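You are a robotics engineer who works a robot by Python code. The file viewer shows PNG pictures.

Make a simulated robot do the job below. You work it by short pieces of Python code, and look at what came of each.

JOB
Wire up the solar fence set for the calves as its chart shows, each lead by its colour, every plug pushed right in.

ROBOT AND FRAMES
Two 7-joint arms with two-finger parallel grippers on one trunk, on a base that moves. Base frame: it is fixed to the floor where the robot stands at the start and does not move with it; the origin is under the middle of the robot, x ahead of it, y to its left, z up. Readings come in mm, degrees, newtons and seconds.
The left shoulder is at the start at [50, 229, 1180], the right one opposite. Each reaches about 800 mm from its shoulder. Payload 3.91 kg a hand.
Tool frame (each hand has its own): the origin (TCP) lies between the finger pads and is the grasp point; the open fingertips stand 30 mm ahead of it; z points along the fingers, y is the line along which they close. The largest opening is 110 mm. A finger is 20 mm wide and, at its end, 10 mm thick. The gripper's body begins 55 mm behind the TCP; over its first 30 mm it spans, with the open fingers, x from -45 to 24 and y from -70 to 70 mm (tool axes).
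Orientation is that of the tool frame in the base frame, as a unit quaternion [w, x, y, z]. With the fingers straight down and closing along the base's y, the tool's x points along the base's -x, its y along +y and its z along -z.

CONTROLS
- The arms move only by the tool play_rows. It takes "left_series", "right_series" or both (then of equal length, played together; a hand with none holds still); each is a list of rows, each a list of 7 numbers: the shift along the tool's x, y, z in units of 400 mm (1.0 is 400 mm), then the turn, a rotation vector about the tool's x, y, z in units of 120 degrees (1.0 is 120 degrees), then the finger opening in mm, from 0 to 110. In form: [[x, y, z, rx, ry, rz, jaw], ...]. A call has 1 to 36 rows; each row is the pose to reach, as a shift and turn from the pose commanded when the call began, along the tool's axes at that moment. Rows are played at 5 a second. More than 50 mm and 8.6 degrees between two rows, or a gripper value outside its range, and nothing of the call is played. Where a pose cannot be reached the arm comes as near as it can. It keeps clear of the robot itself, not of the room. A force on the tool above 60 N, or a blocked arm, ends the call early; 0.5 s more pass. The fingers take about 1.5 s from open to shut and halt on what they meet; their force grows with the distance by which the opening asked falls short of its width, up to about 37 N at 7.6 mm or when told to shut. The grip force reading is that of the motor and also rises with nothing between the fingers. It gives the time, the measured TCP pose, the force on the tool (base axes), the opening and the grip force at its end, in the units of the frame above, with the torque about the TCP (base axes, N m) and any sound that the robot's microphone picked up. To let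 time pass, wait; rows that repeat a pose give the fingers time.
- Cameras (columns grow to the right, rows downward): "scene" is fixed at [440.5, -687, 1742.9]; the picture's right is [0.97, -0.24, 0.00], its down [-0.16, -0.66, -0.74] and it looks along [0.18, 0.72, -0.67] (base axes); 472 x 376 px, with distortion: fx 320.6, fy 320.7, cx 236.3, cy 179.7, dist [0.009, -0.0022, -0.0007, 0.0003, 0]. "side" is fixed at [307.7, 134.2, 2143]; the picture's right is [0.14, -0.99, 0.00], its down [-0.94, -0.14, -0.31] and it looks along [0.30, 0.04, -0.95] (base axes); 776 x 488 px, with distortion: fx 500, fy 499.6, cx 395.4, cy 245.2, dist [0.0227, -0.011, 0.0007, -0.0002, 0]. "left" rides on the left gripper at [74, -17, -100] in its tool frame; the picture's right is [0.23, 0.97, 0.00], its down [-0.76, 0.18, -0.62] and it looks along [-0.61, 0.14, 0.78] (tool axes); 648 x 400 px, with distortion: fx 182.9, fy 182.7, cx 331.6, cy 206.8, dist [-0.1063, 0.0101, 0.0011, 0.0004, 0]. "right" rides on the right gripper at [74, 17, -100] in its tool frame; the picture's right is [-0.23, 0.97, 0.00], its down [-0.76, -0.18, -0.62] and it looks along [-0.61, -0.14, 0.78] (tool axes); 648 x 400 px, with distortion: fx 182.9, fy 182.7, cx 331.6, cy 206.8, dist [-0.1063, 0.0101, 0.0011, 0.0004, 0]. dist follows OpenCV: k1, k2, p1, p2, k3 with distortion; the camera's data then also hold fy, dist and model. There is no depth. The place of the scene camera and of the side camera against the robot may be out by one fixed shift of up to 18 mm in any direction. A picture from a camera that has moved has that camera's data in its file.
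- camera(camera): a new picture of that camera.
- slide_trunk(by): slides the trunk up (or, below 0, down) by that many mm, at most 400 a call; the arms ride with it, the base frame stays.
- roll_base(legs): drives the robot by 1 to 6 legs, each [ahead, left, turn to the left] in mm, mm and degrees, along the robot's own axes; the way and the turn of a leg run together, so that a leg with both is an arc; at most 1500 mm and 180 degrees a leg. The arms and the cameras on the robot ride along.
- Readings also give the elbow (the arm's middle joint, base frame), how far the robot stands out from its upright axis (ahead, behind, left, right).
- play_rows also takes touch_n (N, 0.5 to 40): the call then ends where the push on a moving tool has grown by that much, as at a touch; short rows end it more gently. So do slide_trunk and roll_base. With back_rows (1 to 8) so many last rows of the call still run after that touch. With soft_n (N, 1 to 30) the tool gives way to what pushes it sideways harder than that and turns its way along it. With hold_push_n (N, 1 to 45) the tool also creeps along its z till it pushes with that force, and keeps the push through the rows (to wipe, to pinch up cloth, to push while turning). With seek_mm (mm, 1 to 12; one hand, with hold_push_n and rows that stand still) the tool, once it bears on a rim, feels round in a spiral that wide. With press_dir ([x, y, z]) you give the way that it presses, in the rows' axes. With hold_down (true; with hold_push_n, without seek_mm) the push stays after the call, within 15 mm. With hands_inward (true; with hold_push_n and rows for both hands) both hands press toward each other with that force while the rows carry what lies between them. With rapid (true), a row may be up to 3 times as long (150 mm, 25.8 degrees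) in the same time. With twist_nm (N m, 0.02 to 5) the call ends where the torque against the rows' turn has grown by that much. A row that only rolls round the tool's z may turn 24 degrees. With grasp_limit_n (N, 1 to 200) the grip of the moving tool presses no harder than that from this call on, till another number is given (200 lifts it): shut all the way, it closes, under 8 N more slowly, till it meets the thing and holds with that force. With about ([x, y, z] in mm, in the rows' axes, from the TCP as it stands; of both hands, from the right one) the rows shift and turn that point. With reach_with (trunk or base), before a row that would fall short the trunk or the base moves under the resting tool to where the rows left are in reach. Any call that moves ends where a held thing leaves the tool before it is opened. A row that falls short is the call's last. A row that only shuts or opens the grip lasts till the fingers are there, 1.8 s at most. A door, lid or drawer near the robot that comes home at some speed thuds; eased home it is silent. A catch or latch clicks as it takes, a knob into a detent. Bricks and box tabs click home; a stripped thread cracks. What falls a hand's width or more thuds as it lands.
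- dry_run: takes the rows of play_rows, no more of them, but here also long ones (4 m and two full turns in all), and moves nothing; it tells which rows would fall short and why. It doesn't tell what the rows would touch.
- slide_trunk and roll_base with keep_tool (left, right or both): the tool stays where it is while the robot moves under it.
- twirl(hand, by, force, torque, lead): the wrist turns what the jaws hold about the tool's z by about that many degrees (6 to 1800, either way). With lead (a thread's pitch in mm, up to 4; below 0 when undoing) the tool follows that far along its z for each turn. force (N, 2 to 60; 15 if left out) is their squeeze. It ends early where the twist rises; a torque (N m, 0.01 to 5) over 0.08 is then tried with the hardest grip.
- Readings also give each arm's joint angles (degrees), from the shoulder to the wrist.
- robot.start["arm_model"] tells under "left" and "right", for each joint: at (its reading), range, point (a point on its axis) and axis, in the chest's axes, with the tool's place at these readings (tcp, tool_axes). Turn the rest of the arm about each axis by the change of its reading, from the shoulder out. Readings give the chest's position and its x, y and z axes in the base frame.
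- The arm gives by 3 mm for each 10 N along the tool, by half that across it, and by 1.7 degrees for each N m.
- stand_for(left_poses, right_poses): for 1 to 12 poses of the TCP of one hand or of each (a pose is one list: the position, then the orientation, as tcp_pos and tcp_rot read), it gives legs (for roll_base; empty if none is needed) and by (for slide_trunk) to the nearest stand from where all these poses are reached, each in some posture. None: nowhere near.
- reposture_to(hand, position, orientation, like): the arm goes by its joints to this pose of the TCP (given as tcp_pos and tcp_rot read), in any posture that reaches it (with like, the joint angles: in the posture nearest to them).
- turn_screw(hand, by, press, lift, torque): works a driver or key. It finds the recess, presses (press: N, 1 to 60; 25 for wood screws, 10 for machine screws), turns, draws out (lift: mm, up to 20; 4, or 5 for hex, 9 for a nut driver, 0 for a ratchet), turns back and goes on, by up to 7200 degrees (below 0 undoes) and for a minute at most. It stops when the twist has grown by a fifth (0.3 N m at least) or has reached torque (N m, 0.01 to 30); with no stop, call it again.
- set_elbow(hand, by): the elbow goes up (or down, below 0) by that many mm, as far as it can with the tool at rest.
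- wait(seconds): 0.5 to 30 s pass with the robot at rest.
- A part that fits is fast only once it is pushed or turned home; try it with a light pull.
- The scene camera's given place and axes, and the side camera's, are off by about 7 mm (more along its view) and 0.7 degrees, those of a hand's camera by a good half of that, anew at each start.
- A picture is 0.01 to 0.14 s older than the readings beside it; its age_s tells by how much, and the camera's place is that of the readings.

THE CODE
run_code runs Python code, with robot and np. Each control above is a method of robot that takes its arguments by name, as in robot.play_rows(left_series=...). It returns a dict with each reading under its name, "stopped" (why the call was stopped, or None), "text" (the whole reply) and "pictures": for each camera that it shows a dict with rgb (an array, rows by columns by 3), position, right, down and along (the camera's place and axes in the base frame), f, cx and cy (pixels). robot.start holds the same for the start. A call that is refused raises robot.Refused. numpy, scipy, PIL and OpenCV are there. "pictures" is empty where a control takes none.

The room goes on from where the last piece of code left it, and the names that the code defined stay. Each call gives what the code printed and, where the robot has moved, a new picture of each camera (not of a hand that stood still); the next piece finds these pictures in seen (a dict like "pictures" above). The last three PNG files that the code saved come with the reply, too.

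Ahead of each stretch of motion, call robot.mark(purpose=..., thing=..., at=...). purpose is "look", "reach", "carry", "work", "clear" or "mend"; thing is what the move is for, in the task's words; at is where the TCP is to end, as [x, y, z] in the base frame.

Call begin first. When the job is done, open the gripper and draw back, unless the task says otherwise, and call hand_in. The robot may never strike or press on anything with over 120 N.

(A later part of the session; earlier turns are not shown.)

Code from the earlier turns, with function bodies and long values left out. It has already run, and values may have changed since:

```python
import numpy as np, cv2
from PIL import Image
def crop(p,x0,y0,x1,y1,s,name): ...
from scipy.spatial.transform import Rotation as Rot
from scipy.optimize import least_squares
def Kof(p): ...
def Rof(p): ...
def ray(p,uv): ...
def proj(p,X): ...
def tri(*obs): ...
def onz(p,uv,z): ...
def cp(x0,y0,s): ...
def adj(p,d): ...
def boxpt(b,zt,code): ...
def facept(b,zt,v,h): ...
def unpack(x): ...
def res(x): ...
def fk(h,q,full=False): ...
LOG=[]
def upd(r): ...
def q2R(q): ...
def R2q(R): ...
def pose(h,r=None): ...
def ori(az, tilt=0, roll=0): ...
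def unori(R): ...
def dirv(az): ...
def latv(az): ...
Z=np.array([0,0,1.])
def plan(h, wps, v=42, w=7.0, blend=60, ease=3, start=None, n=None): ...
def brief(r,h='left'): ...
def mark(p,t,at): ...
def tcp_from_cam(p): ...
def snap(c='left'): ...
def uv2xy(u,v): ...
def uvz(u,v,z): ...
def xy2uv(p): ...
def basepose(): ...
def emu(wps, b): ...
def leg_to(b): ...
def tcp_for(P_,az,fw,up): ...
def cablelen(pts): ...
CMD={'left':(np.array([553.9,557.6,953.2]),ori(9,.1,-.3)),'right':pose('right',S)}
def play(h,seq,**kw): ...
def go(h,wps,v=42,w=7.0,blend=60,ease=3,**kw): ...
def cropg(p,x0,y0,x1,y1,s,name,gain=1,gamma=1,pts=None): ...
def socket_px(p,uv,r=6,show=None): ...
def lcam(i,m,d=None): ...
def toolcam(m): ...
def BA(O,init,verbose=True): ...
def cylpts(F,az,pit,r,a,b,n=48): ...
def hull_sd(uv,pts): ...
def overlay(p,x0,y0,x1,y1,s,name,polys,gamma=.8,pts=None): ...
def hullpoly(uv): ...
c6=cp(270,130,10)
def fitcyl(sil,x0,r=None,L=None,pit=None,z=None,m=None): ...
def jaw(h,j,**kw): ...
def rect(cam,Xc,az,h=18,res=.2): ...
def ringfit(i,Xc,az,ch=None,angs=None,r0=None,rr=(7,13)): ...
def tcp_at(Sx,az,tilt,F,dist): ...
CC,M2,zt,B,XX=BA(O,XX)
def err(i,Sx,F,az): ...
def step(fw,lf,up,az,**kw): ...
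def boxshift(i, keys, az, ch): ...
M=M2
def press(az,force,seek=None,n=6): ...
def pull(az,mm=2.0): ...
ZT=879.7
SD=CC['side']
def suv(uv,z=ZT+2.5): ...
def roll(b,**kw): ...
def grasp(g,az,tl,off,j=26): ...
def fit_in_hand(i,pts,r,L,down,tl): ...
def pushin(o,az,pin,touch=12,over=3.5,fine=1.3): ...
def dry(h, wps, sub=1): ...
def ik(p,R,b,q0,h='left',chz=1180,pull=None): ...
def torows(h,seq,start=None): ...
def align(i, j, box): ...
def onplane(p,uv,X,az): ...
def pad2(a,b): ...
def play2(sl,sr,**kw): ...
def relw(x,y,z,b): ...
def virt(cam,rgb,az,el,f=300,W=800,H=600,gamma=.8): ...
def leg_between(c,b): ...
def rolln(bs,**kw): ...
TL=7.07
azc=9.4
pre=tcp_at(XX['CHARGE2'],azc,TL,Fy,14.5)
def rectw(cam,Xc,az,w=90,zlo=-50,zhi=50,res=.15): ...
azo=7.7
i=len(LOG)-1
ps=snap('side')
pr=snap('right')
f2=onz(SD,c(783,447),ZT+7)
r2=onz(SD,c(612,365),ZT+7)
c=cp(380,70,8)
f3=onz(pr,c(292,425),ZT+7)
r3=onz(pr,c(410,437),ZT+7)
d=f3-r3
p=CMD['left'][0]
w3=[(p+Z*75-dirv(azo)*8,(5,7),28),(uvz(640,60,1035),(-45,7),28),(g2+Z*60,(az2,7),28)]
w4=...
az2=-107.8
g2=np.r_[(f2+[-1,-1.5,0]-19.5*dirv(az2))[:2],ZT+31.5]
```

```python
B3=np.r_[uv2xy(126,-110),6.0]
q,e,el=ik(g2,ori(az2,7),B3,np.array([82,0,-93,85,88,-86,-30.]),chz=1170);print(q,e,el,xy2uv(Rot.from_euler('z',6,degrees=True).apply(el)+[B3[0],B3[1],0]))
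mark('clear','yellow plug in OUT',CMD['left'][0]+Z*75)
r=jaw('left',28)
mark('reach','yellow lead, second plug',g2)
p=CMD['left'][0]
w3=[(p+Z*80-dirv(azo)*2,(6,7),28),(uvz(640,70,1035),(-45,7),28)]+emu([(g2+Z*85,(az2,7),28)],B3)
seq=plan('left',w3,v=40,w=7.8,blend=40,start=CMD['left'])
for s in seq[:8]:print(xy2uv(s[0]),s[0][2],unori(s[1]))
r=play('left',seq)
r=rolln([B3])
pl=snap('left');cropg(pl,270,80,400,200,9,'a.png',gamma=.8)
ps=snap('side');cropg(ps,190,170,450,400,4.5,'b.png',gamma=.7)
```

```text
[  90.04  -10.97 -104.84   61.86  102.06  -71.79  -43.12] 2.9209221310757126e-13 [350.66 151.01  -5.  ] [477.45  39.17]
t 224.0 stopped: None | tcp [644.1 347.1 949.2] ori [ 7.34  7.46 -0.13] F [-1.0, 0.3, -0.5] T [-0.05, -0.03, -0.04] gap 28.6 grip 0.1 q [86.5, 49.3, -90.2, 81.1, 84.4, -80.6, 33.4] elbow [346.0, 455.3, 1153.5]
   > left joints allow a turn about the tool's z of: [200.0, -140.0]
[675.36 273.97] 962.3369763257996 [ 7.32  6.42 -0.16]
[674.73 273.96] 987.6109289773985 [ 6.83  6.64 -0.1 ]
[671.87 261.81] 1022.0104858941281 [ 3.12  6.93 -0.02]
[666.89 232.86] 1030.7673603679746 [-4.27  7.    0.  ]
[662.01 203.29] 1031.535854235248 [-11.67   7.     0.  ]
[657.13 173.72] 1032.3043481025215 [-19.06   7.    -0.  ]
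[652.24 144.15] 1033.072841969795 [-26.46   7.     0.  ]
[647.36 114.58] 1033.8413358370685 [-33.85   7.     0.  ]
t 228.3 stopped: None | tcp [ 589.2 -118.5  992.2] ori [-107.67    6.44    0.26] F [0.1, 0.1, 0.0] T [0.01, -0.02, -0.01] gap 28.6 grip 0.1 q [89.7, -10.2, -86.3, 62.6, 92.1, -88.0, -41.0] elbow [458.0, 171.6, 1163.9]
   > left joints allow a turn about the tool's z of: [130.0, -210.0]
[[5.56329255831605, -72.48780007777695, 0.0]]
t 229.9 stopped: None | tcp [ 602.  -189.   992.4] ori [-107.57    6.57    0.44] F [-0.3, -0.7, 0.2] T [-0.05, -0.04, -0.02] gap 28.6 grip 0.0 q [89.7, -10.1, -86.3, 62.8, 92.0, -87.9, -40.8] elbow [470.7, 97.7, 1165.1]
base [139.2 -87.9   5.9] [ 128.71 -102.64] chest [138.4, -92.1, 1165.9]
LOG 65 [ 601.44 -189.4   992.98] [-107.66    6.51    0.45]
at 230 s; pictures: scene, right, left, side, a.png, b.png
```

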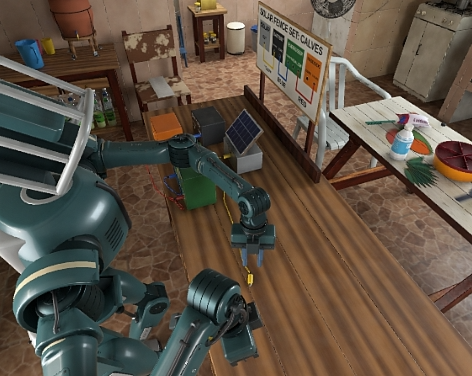

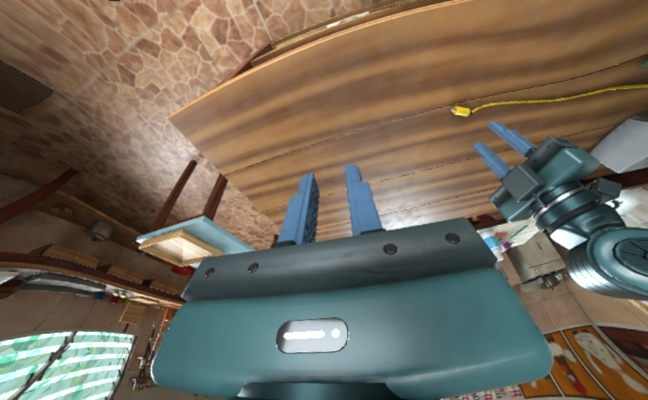

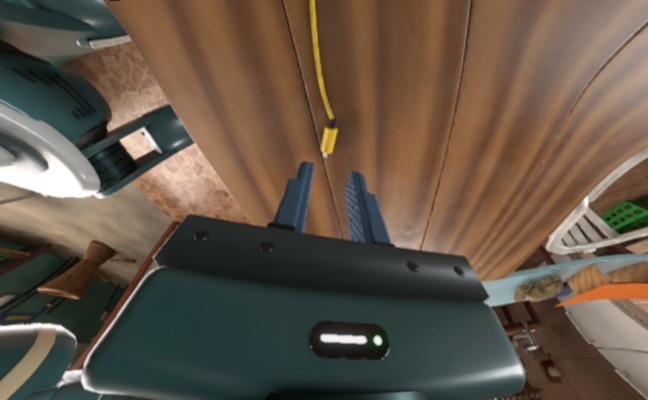

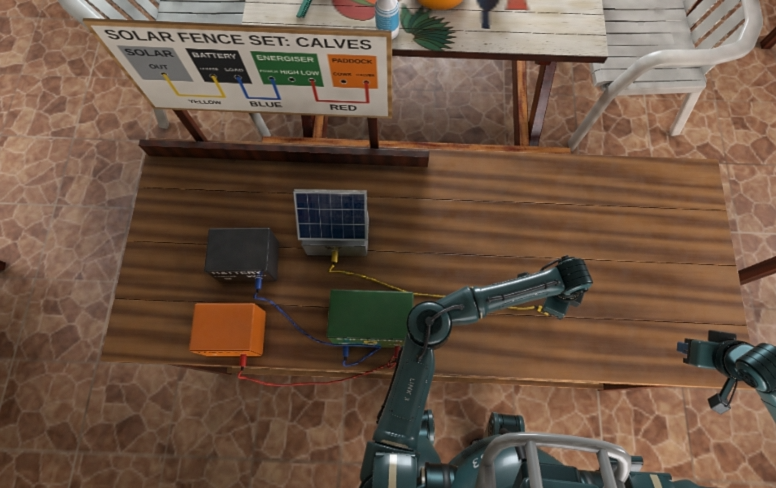

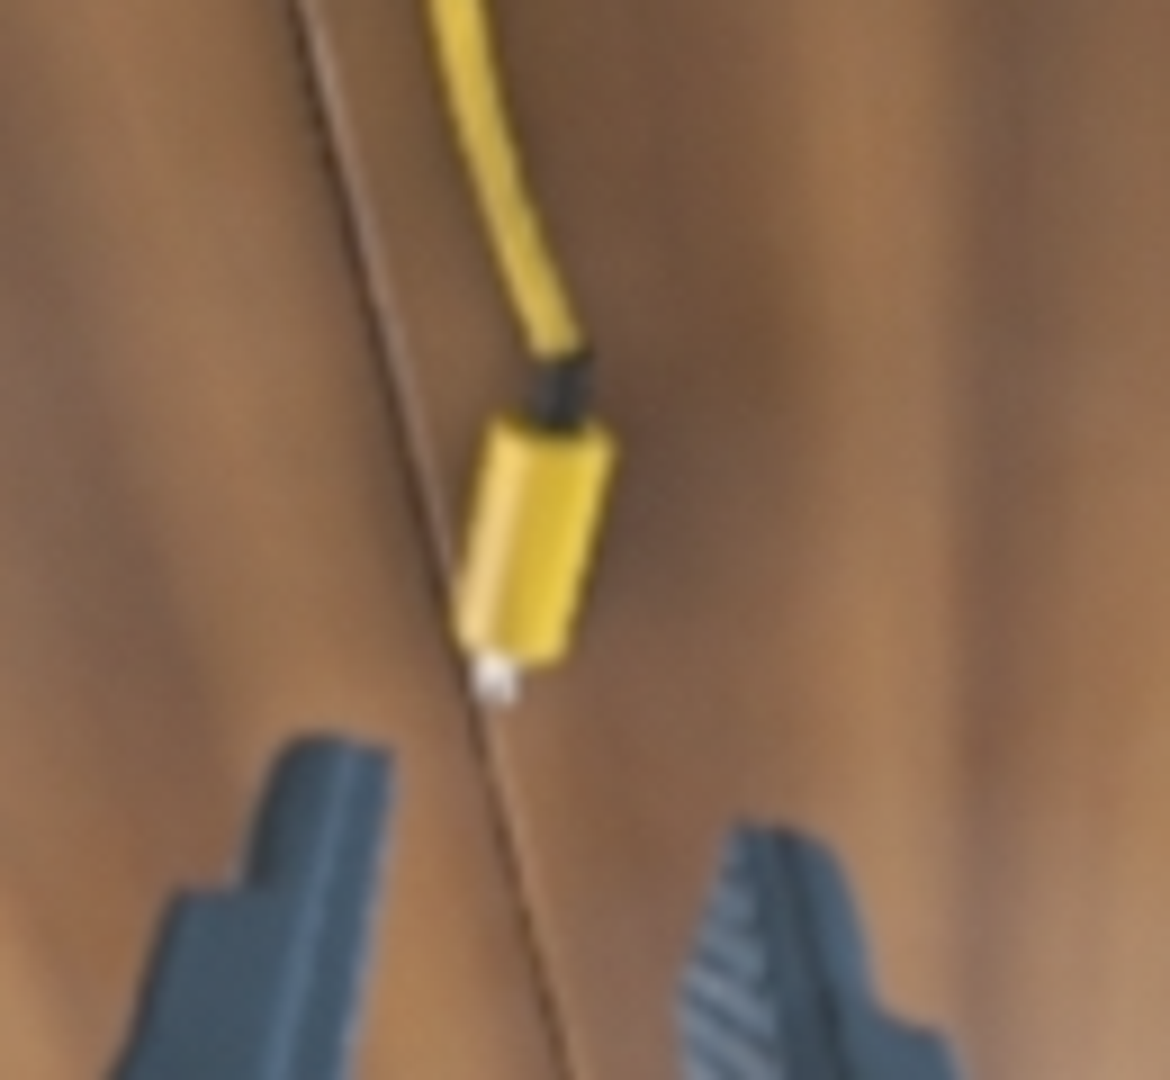

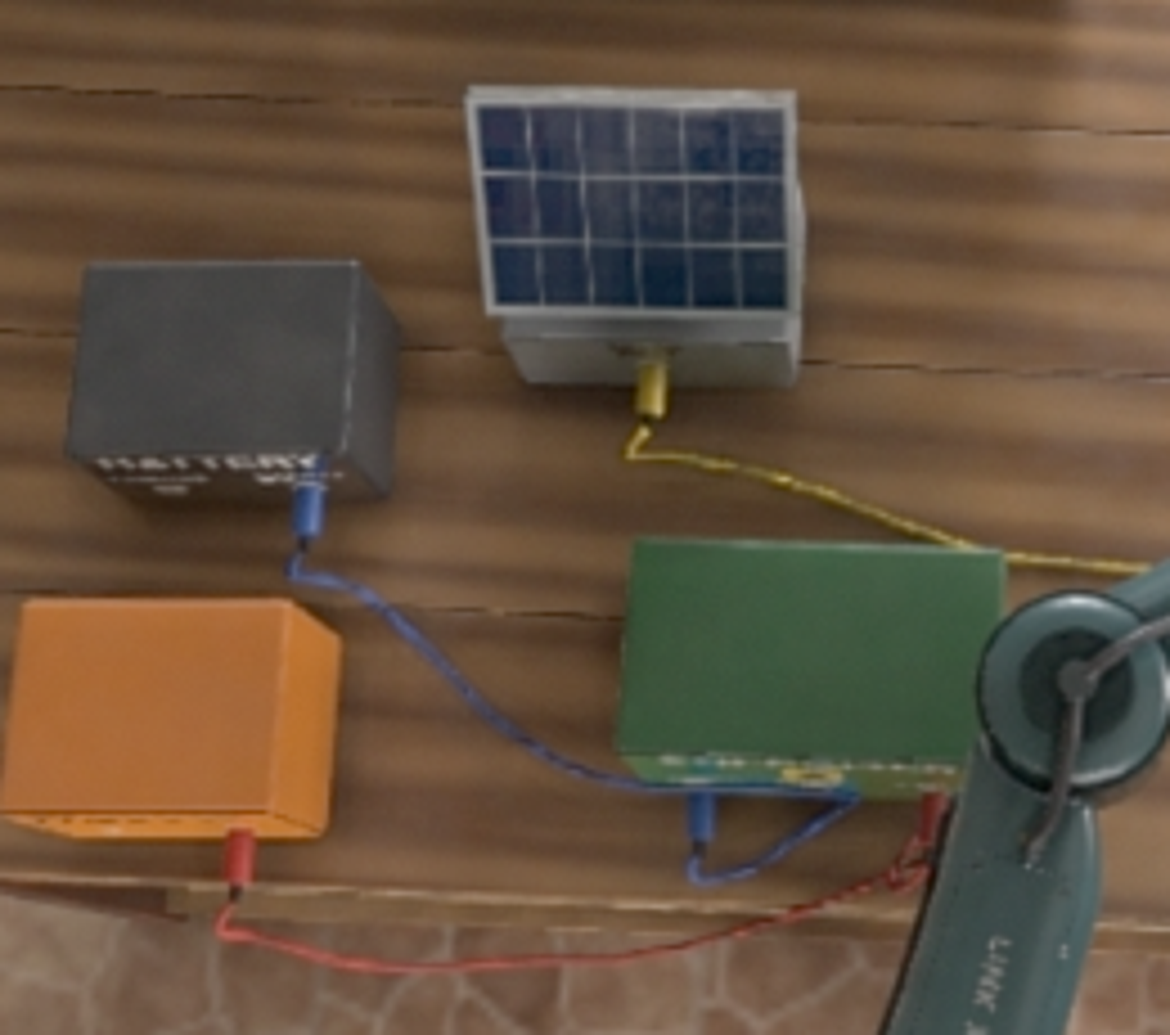

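```python
c=cp(270,80,9);cam=lcam(65,M)
sil={65:[c(*q) for q in [(492,424),(478,500),(463,580),(456,630),(470,650),(525,667),(560,660),(572,625),(592,545),(610,475),(616,442),(595,424),(515,416)]]}
y2=fitcyl(sil,np.r_[f2,az2,0,7,28.8],pit=0,z=ZT+7.1)
Pw,d=cylpts(y2[:3],y2[3],0,y2[5],0,-y2[6])
overlay(pl,305,110,355,165,18,'a.png',[hullpoly(proj(cam,Pw))],gamma=.8)
T=LOG[65]['tcp'][0];az2=(y2[3]*2-107.8)/3
g2=np.r_[(y2[:3]-19.3*dirv(az2))[:2],ZT+31.3];print(g2,az2,g2-T)
```

```text
rms 0.526207134536185 [ 593.34 -208.06  886.8  -106.99   -0.01    7.48   27.3 ]
[ 599.07 -189.63  911.  ] -107.26085659866062 [ -2.37  -0.23 -81.98]
at 230 s; pictures: a.png
```

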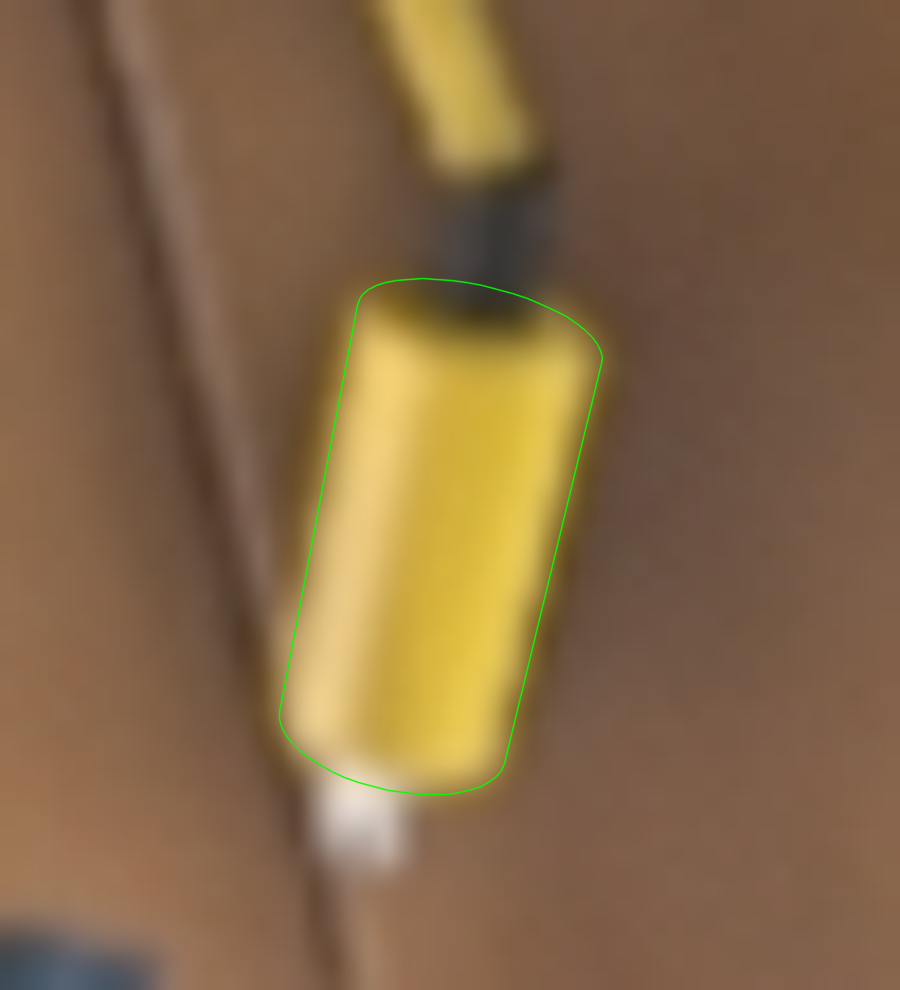

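```python
meas=(pose('left')[0]+LOG[65]['tcp'][0])/2
CMD['left']=(meas,ori(-107.6,6.55,.44))
r=go('left',[(g2+Z*9,(az2,7.2),26)],v=22)
pl=snap('left');cam=lcam(len(LOG)-1,M)
Pw,d=cylpts(y2[:3],y2[3],0,7,0,-28.6)
overlay(pl,290,130,380,215,12,'a.png',[hullpoly(proj(cam,Pw))],gamma=.8)
pc=snap('scene');cropg(pc,120,110,300,300,6,'b.png',gamma=.7)
```

```text
t 231.4 stopped: None | tcp [ 598.8 -190.9  919.6] ori [-107.21    7.16   -0.15] F [-0.2, 0.0, -0.1] T [0.0, -0.03, -0.01] gap 26.9 grip 0.0 q [81.9, -10.1, -90.1, 62.1, 87.1, -82.2, -41.2] elbow [467.3, 99.8, 1122.1]
   > left joints allow a turn about the tool's z of: [130.0, -210.0]
LOG 66 [ 600.19 -189.76  918.73] [-107.02    7.14   -0.16]
at 231 s; pictures: scene, left, side, a.png, b.png
```

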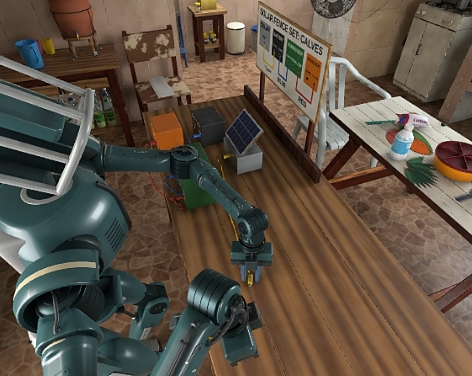

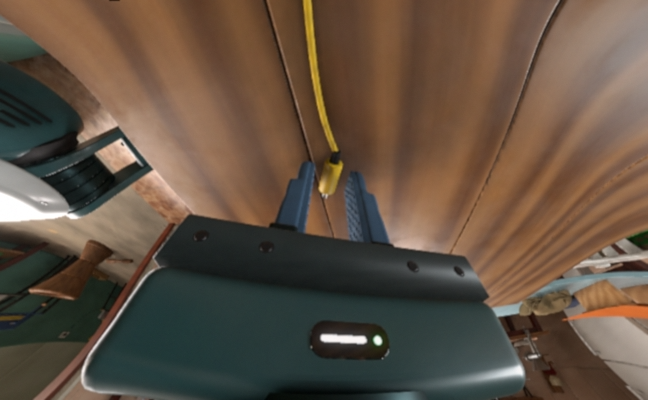

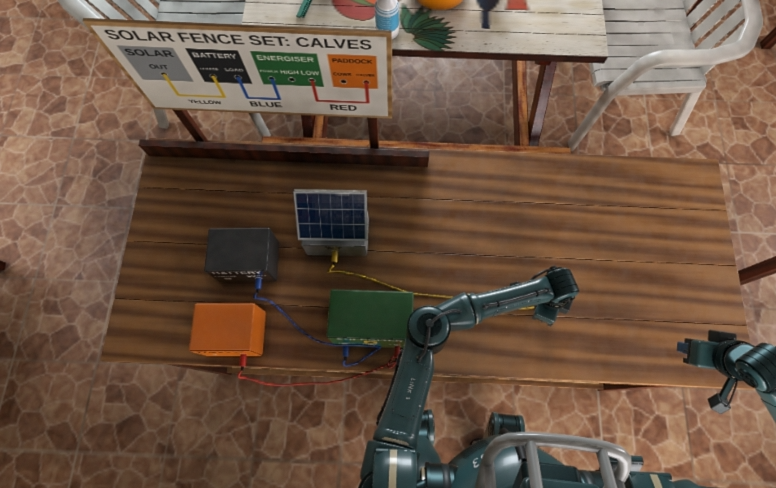

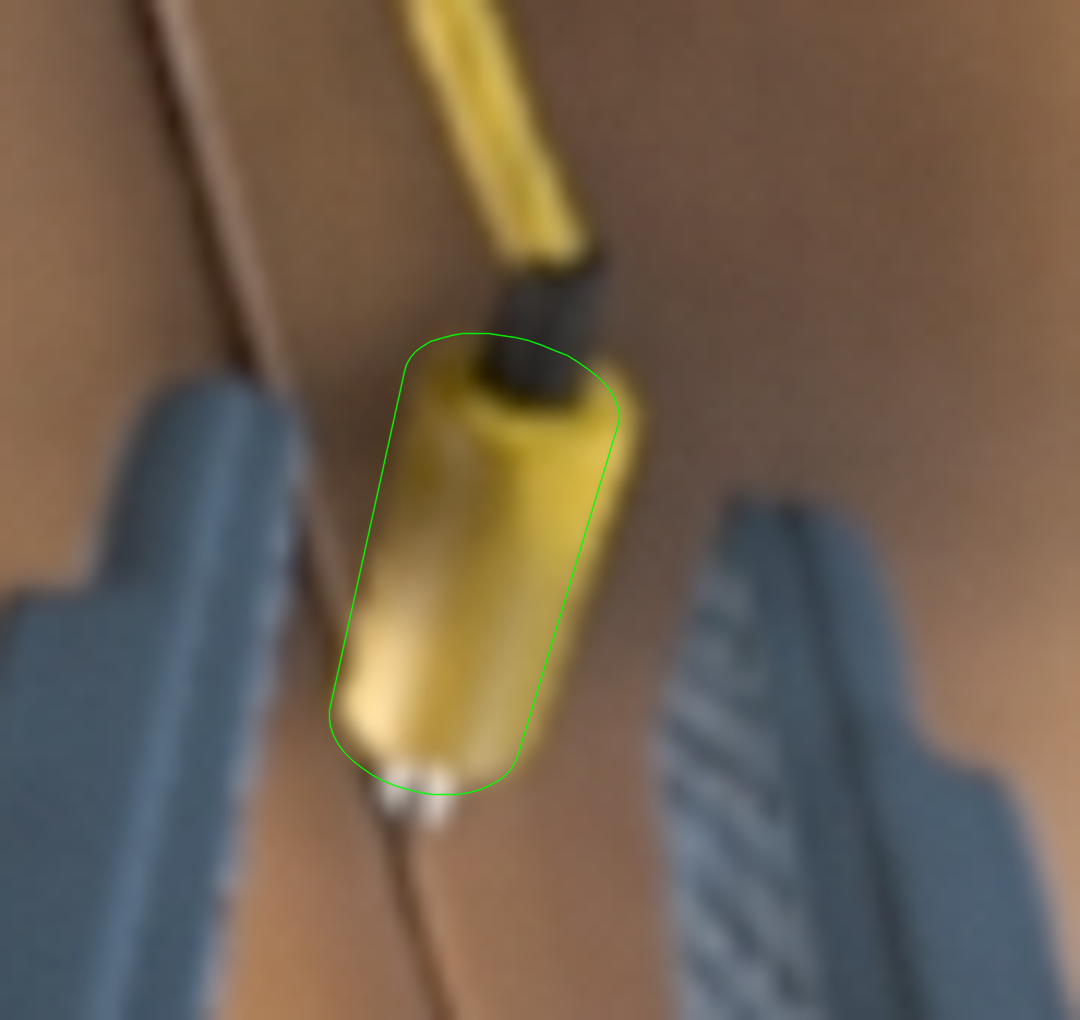

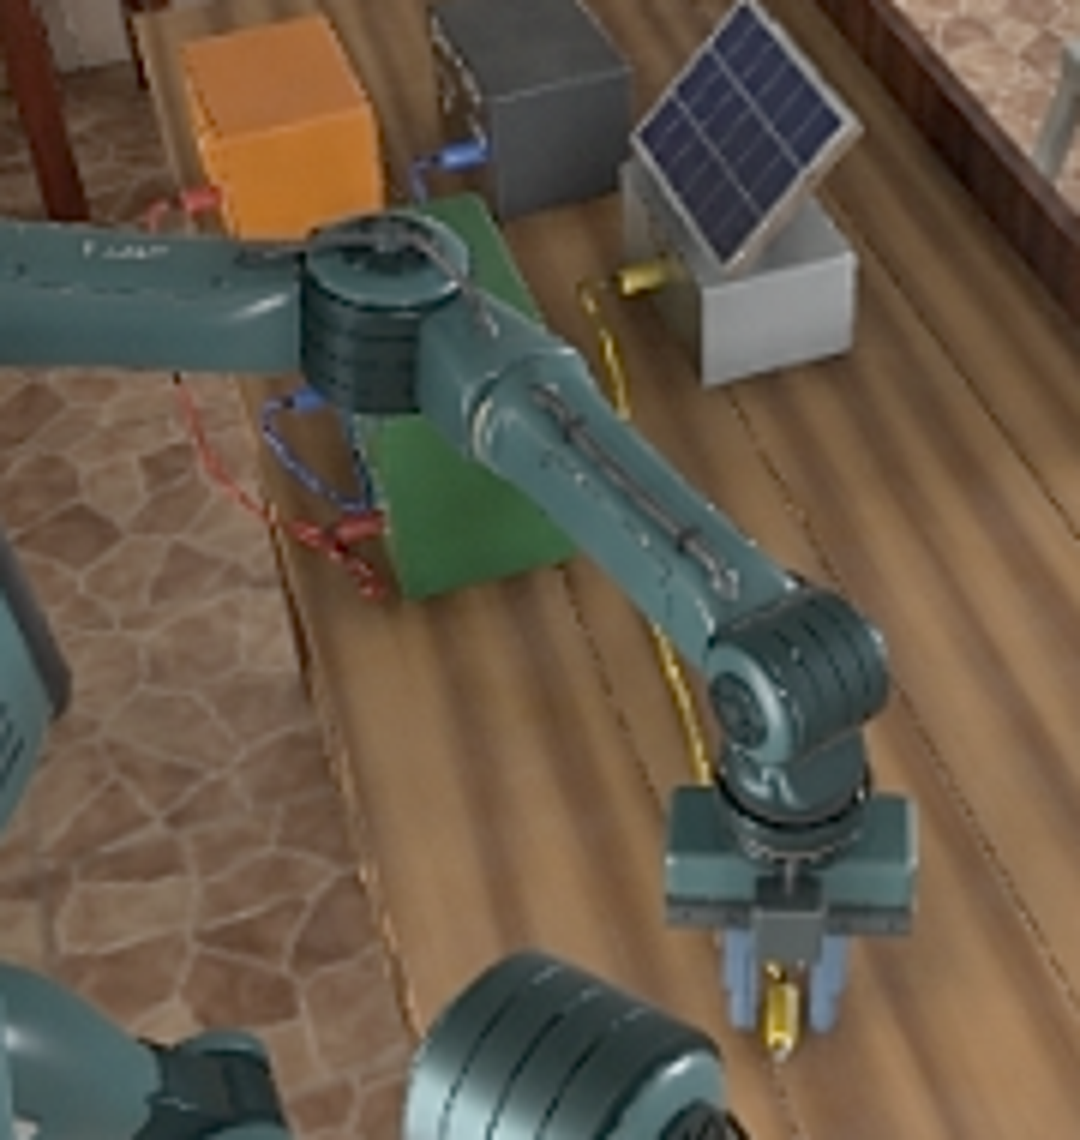

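```python
p,R=CMD['left']
r=go('left',[(p-Z*8.2,(az2,7.2),26)],v=3.3,ease=1,touch_n=2.5)
r=jaw('left',0)
pl=snap('left');cropg(pl,270,130,400,230,10,'a.png',gamma=.7)
```

```text
t 232.4 stopped: None | tcp [ 599.2 -190.2  912. ] ori [-107.21    7.16   -0.15] F [-0.4, -0.5, 0.5] T [0.01, -0.02, 0.02] gap 26.9 grip 0.1 q [81.1, -10.2, -90.5, 61.7, 86.5, -81.6, -41.5] elbow [465.3, 98.1, 1119.3]
   > left joints allow a turn about the tool's z of: [130.0, -210.0]
t 233.2 stopped: None | tcp [ 599.4 -190.2  912. ] ori [-107.21    7.07   -0.08] F [0.2, 0.4, 3.9] T [-0.03, -0.03, -0.02] gap 12.5 grip 37.0 q [81.1, -10.2, -90.5, 61.8, 86.5, -81.5, -41.4] elbow [465.3, 98.1, 1119.3]
   > left joints allow a turn about the tool's z of: [130.0, -210.0]
LOG 67 [ 599.4  -190.1   911.35] [-107.03    7.06   -0.03]
at 233 s; pictures: scene, left, side, a.png
```

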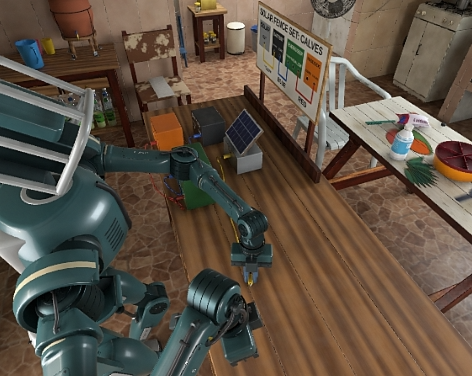

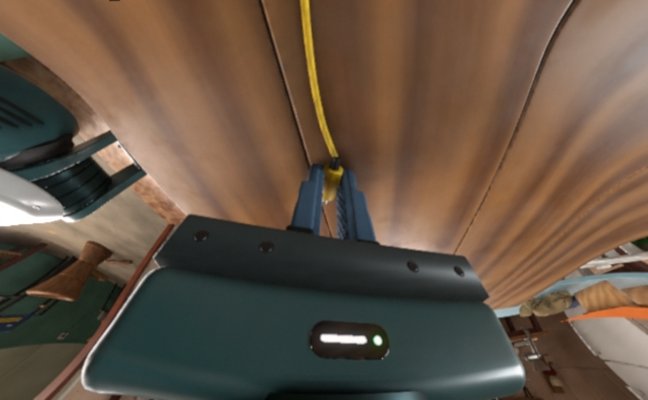

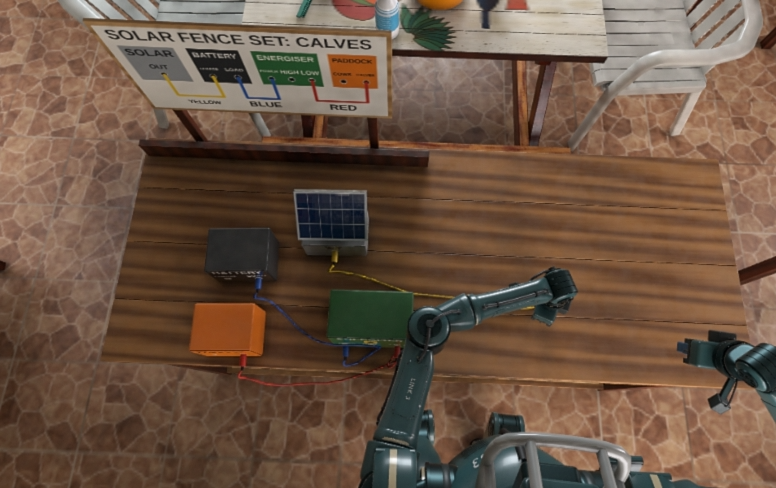

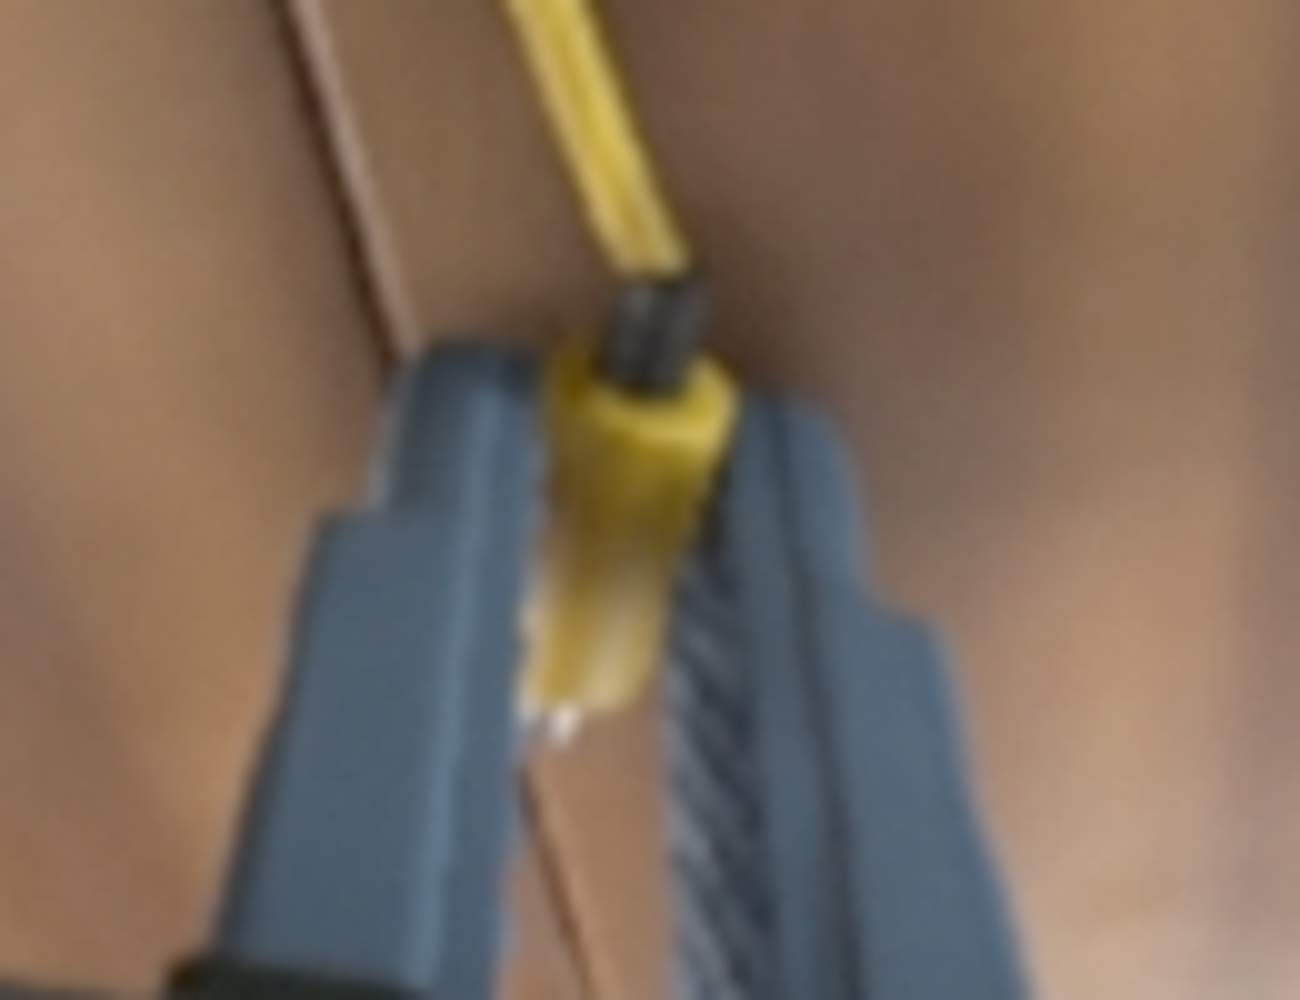

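```python
Fz=fit_in_hand(67,[c6(*q) for q in [(548,368),(575,332),(705,362),(735,405),(705,500),(672,610),(642,695),(595,714),(560,711)]],7.1,28.6,24.8,7.07)
SC_=XX['CHARGE2'].copy()
pre=tcp_at(SC_,azc,TL,Fz,14.5);print(pre,xy2uv(pre))
CMD['left']=((pose('left')[0]+LOG[67]['tcp'][0])/2,CMD['left'][1])
p=CMD['left'][0]
stop1=pre+Z*42-dirv(azc)*4-latv(azc)*45
w4=[(p+Z*65+uvz(22,20,0),(az2+15,7),0),(uvz(655,-120,1000),(-50,7),0),(uvz(660,70,1008),(0,7),0),(uvz(640,280,1005),(azc,7),0),(uvz(584,385,997),(azc,7),0),(stop1,(azc,7),0)]
seq=plan('left',w4,v=36,w=7.8,blend=50,start=CMD['left']);print(len(seq))
for s in seq[-12:]:print(xy2uv(s[0]),s[0][2])
mark('carry','yellow plug to the battery CHARGE socket',pre)
r=play('left',seq)
pl=snap('left');cropg(pl,0,0,648,400,2,'a.png',gamma=.6)
cropg(pl,280,120,440,240,8,'b.png',gamma=.5)
```

```text
fw,left,down,pitch [19.29  0.22 25.29 -0.58] F [-16.03   0.22  27.48] rms 0.8205028897856896
[523.   593.57 948.59] [584.97 532.59]
28
[652.72 146.48] 1006.907437573569
[649.37 181.6 ] 1006.40576244915
[646.03 216.71] 1005.9040873247309
[641.77 251.72] 1005.2730247378983
[633.   285.83] 1004.005426258422
[619.46 318.32] 1002.0660131687804
[603.19 349.53] 999.7092938854347
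[590.89 382.46] 997.336524013937
[584.61 417.05] 995.0159528117913
[583.61 452.23] 992.7952103921066
[583.48 475.7 ] 991.3271177452217
[583.41 487.44] 990.5930714217793
t 239.2 stopped: None | tcp [527.1 547.6 989. ] ori [ 9.29  7.   -0.22] F [0.8, 0.4, -0.1] T [0.01, -0.01, 0.01] gap 12.5 grip 37.1 q [87.3, 76.9, -84.5, 67.8, 89.2, -85.6, -6.0] elbow [221.7, 446.8, 1168.7]
   > left joints allow a turn about the tool's z of: [160.0, -170.0]
LOG 68 [527.37 550.17 988.61] [ 9.39  6.88 -0.28]
at 239 s; pictures: scene, left, side, h.png, a.png, b.png
```

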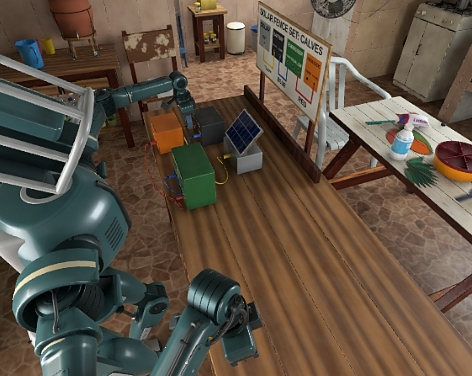

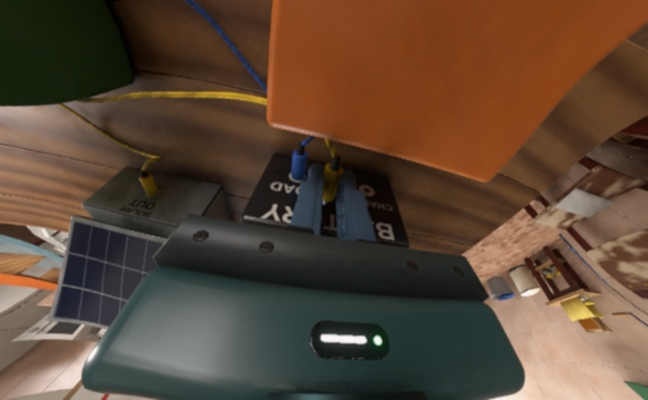

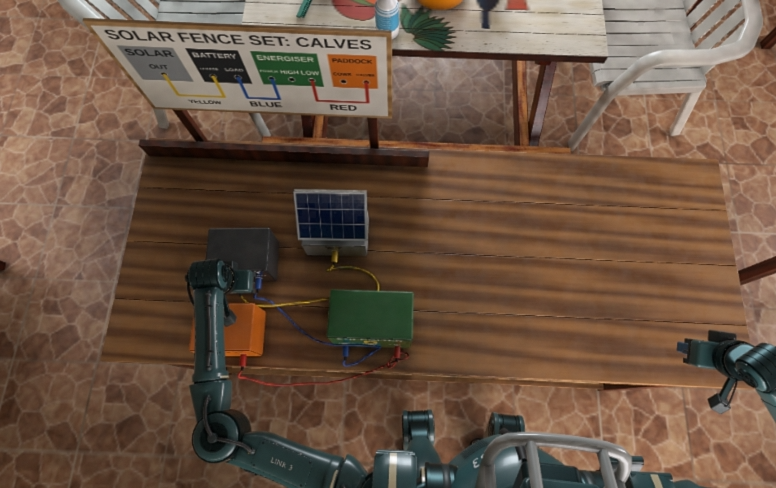

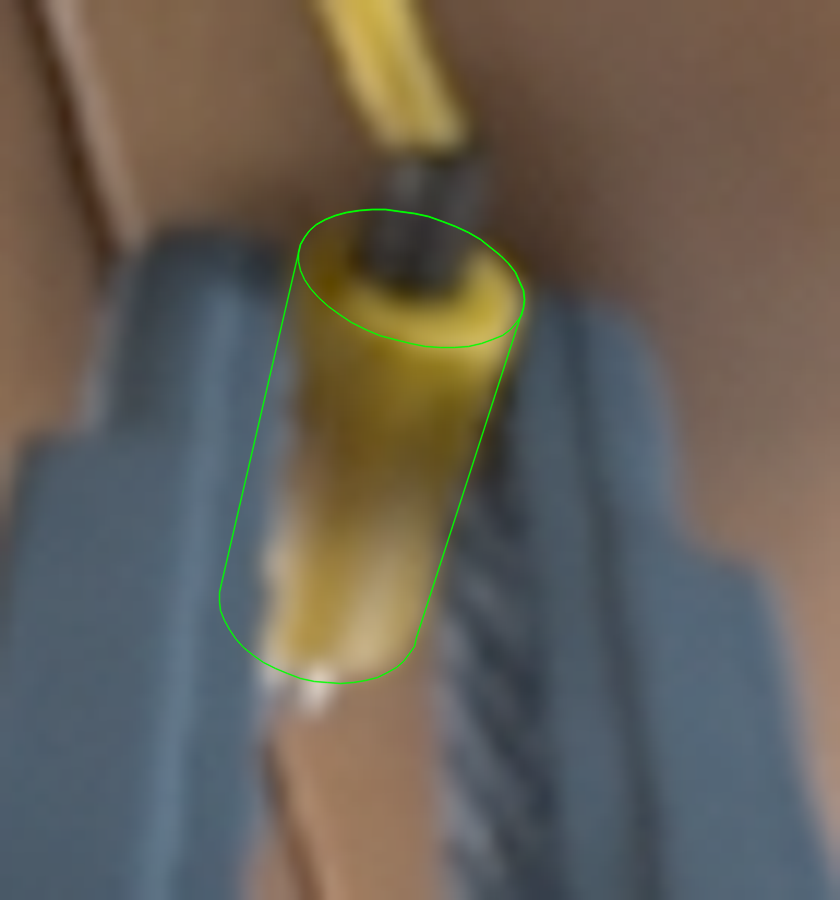

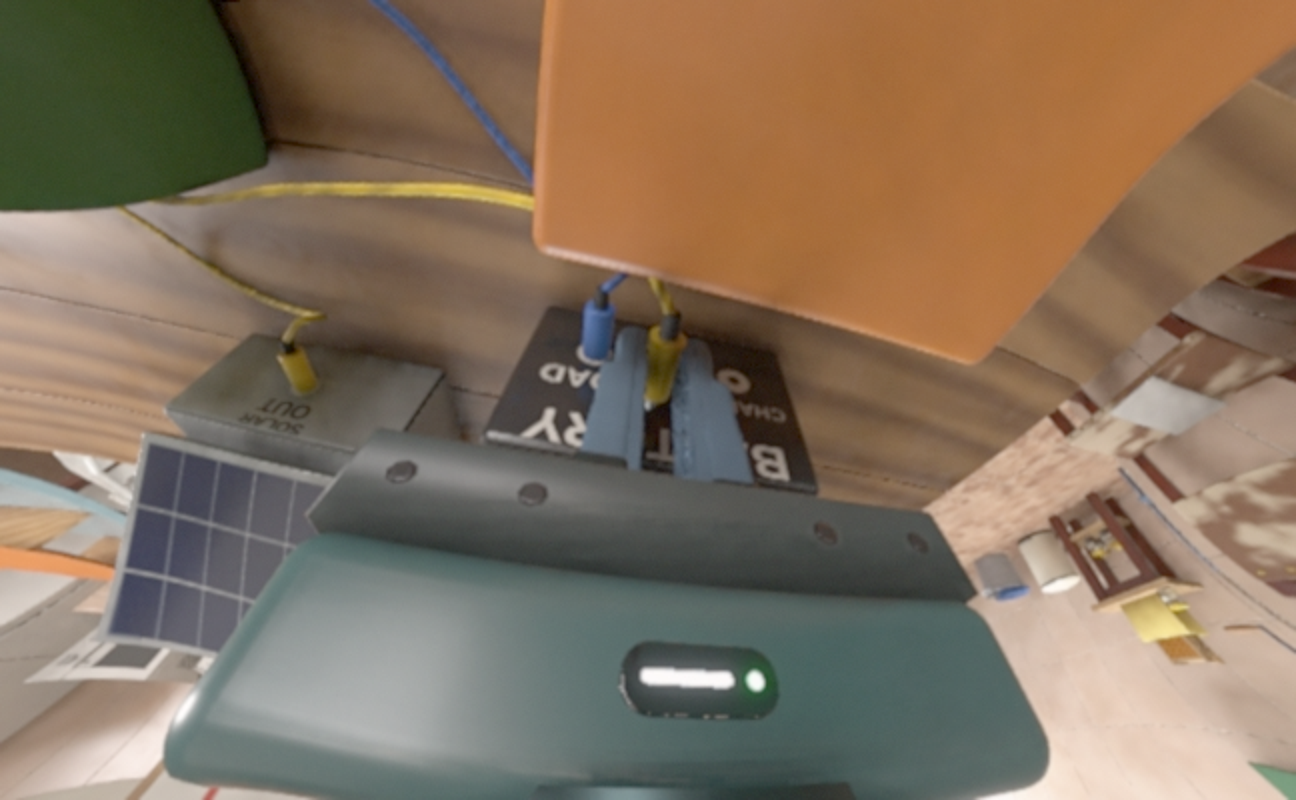

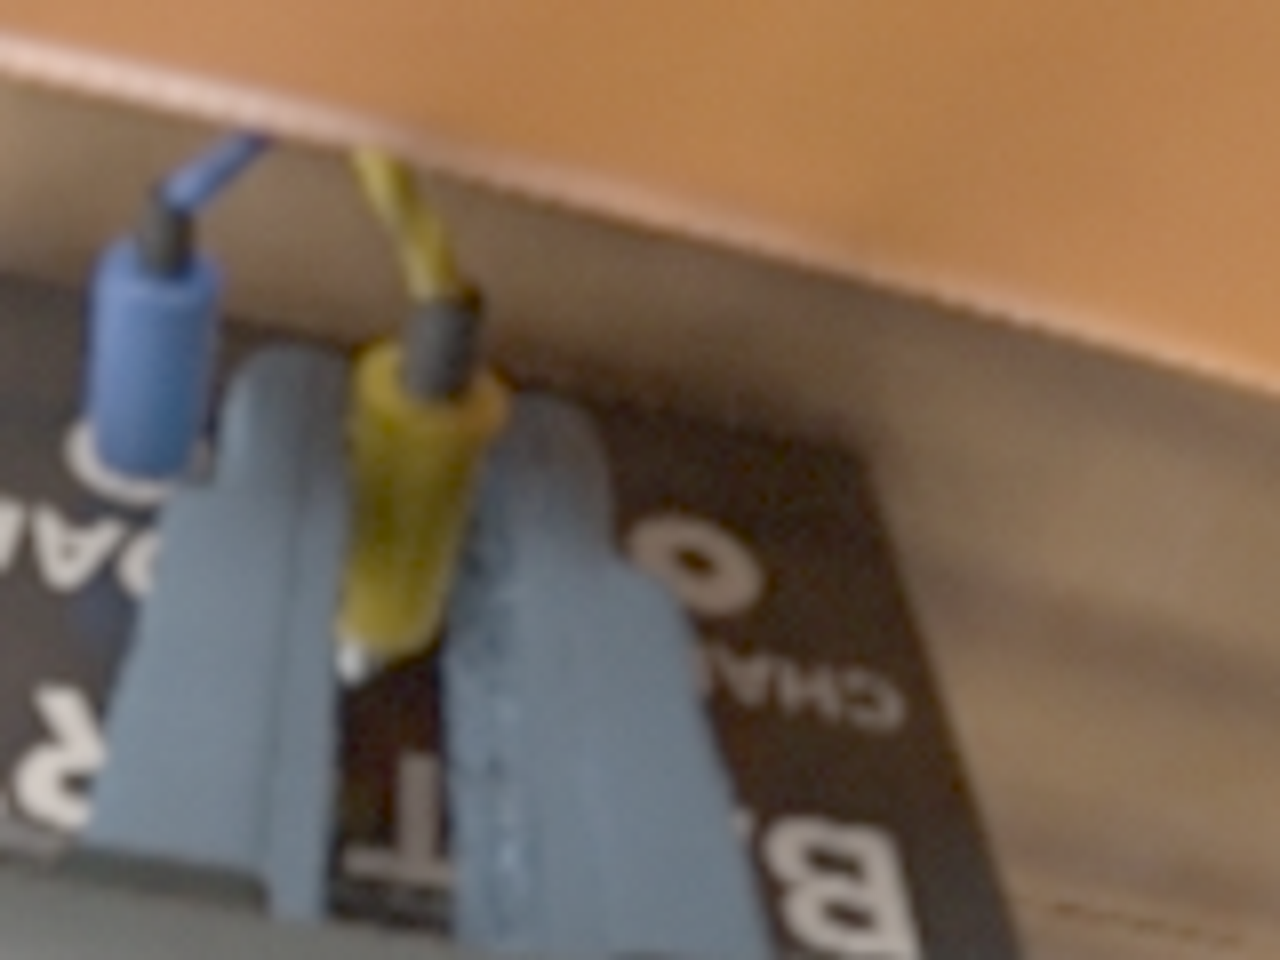

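```python
cam=lcam(68,M)
q,v,Xn=ringfit(68,SC_,azc,None,angs=np.r_[np.arange(80,330,6)],rr=(6.5,12))
print('on z',onz(cam,q,923.2))
q2,v2,Xl=ringfit(68,XX['LOAD2'],azc,[1,0,0],angs=np.r_[np.arange(-100,40,6)],r0=9.3,rr=(7.5,12))
print('on z',onz(cam,q2,923.2))
Image.fromarray(np.hstack([v,v2])).save('a.png')
c=cp(280,120,8)
silb={68:[c(*p) for p in [(97,265),(91,340),(92,420),(105,460),(150,478),(185,462),(205,400),(217,320),(222,280),(200,250),(120,243)]]}
camb=cam
def rsb(x):
    Pw,d=cylpts(Xl-x[0]*dirv(azc)+x[3]*latv(azc),azc,0,x[1],0,-x[2]);return hull_sd(proj(camb,Pw),silb[68])/.4
s=least_squares(rsb,[0,7.5,29,0]);print('blue: gap,r,L,lat',s.x)
Pw,d=cylpts(Xl-s.x[0]*dirv(azc)+s.x[3]*latv(azc),azc,0,s.x[1],0,-s.x[2]);Pr,_=cylpts(Xl,azc,0,9.3,0,0)
overlay(pl,280,135,320,190,18,'b.png',[hullpoly(proj(cam,Pw)),proj(cam,Pr[:48])],gamma=.6)
Image.fromarray(rectw(cam,SC_-38*latv(azc),azc,zhi=75)).save('c.png')
```

```text
ring 68 right,down,r [-4.21  1.31  8.46] [555.61 603.46 921.99]
on z [554.78 602.83 923.2 ]
ring 68 right,down,r [-2.67  0.96  9.3 ] [568.26 526.93 922.34]
on z [567.6  526.91 923.2 ]
blue: gap,r,L,lat [ 2.61  7.24 25.21 -0.09]
at 239 s; pictures: a.png, b.png, c.png
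```

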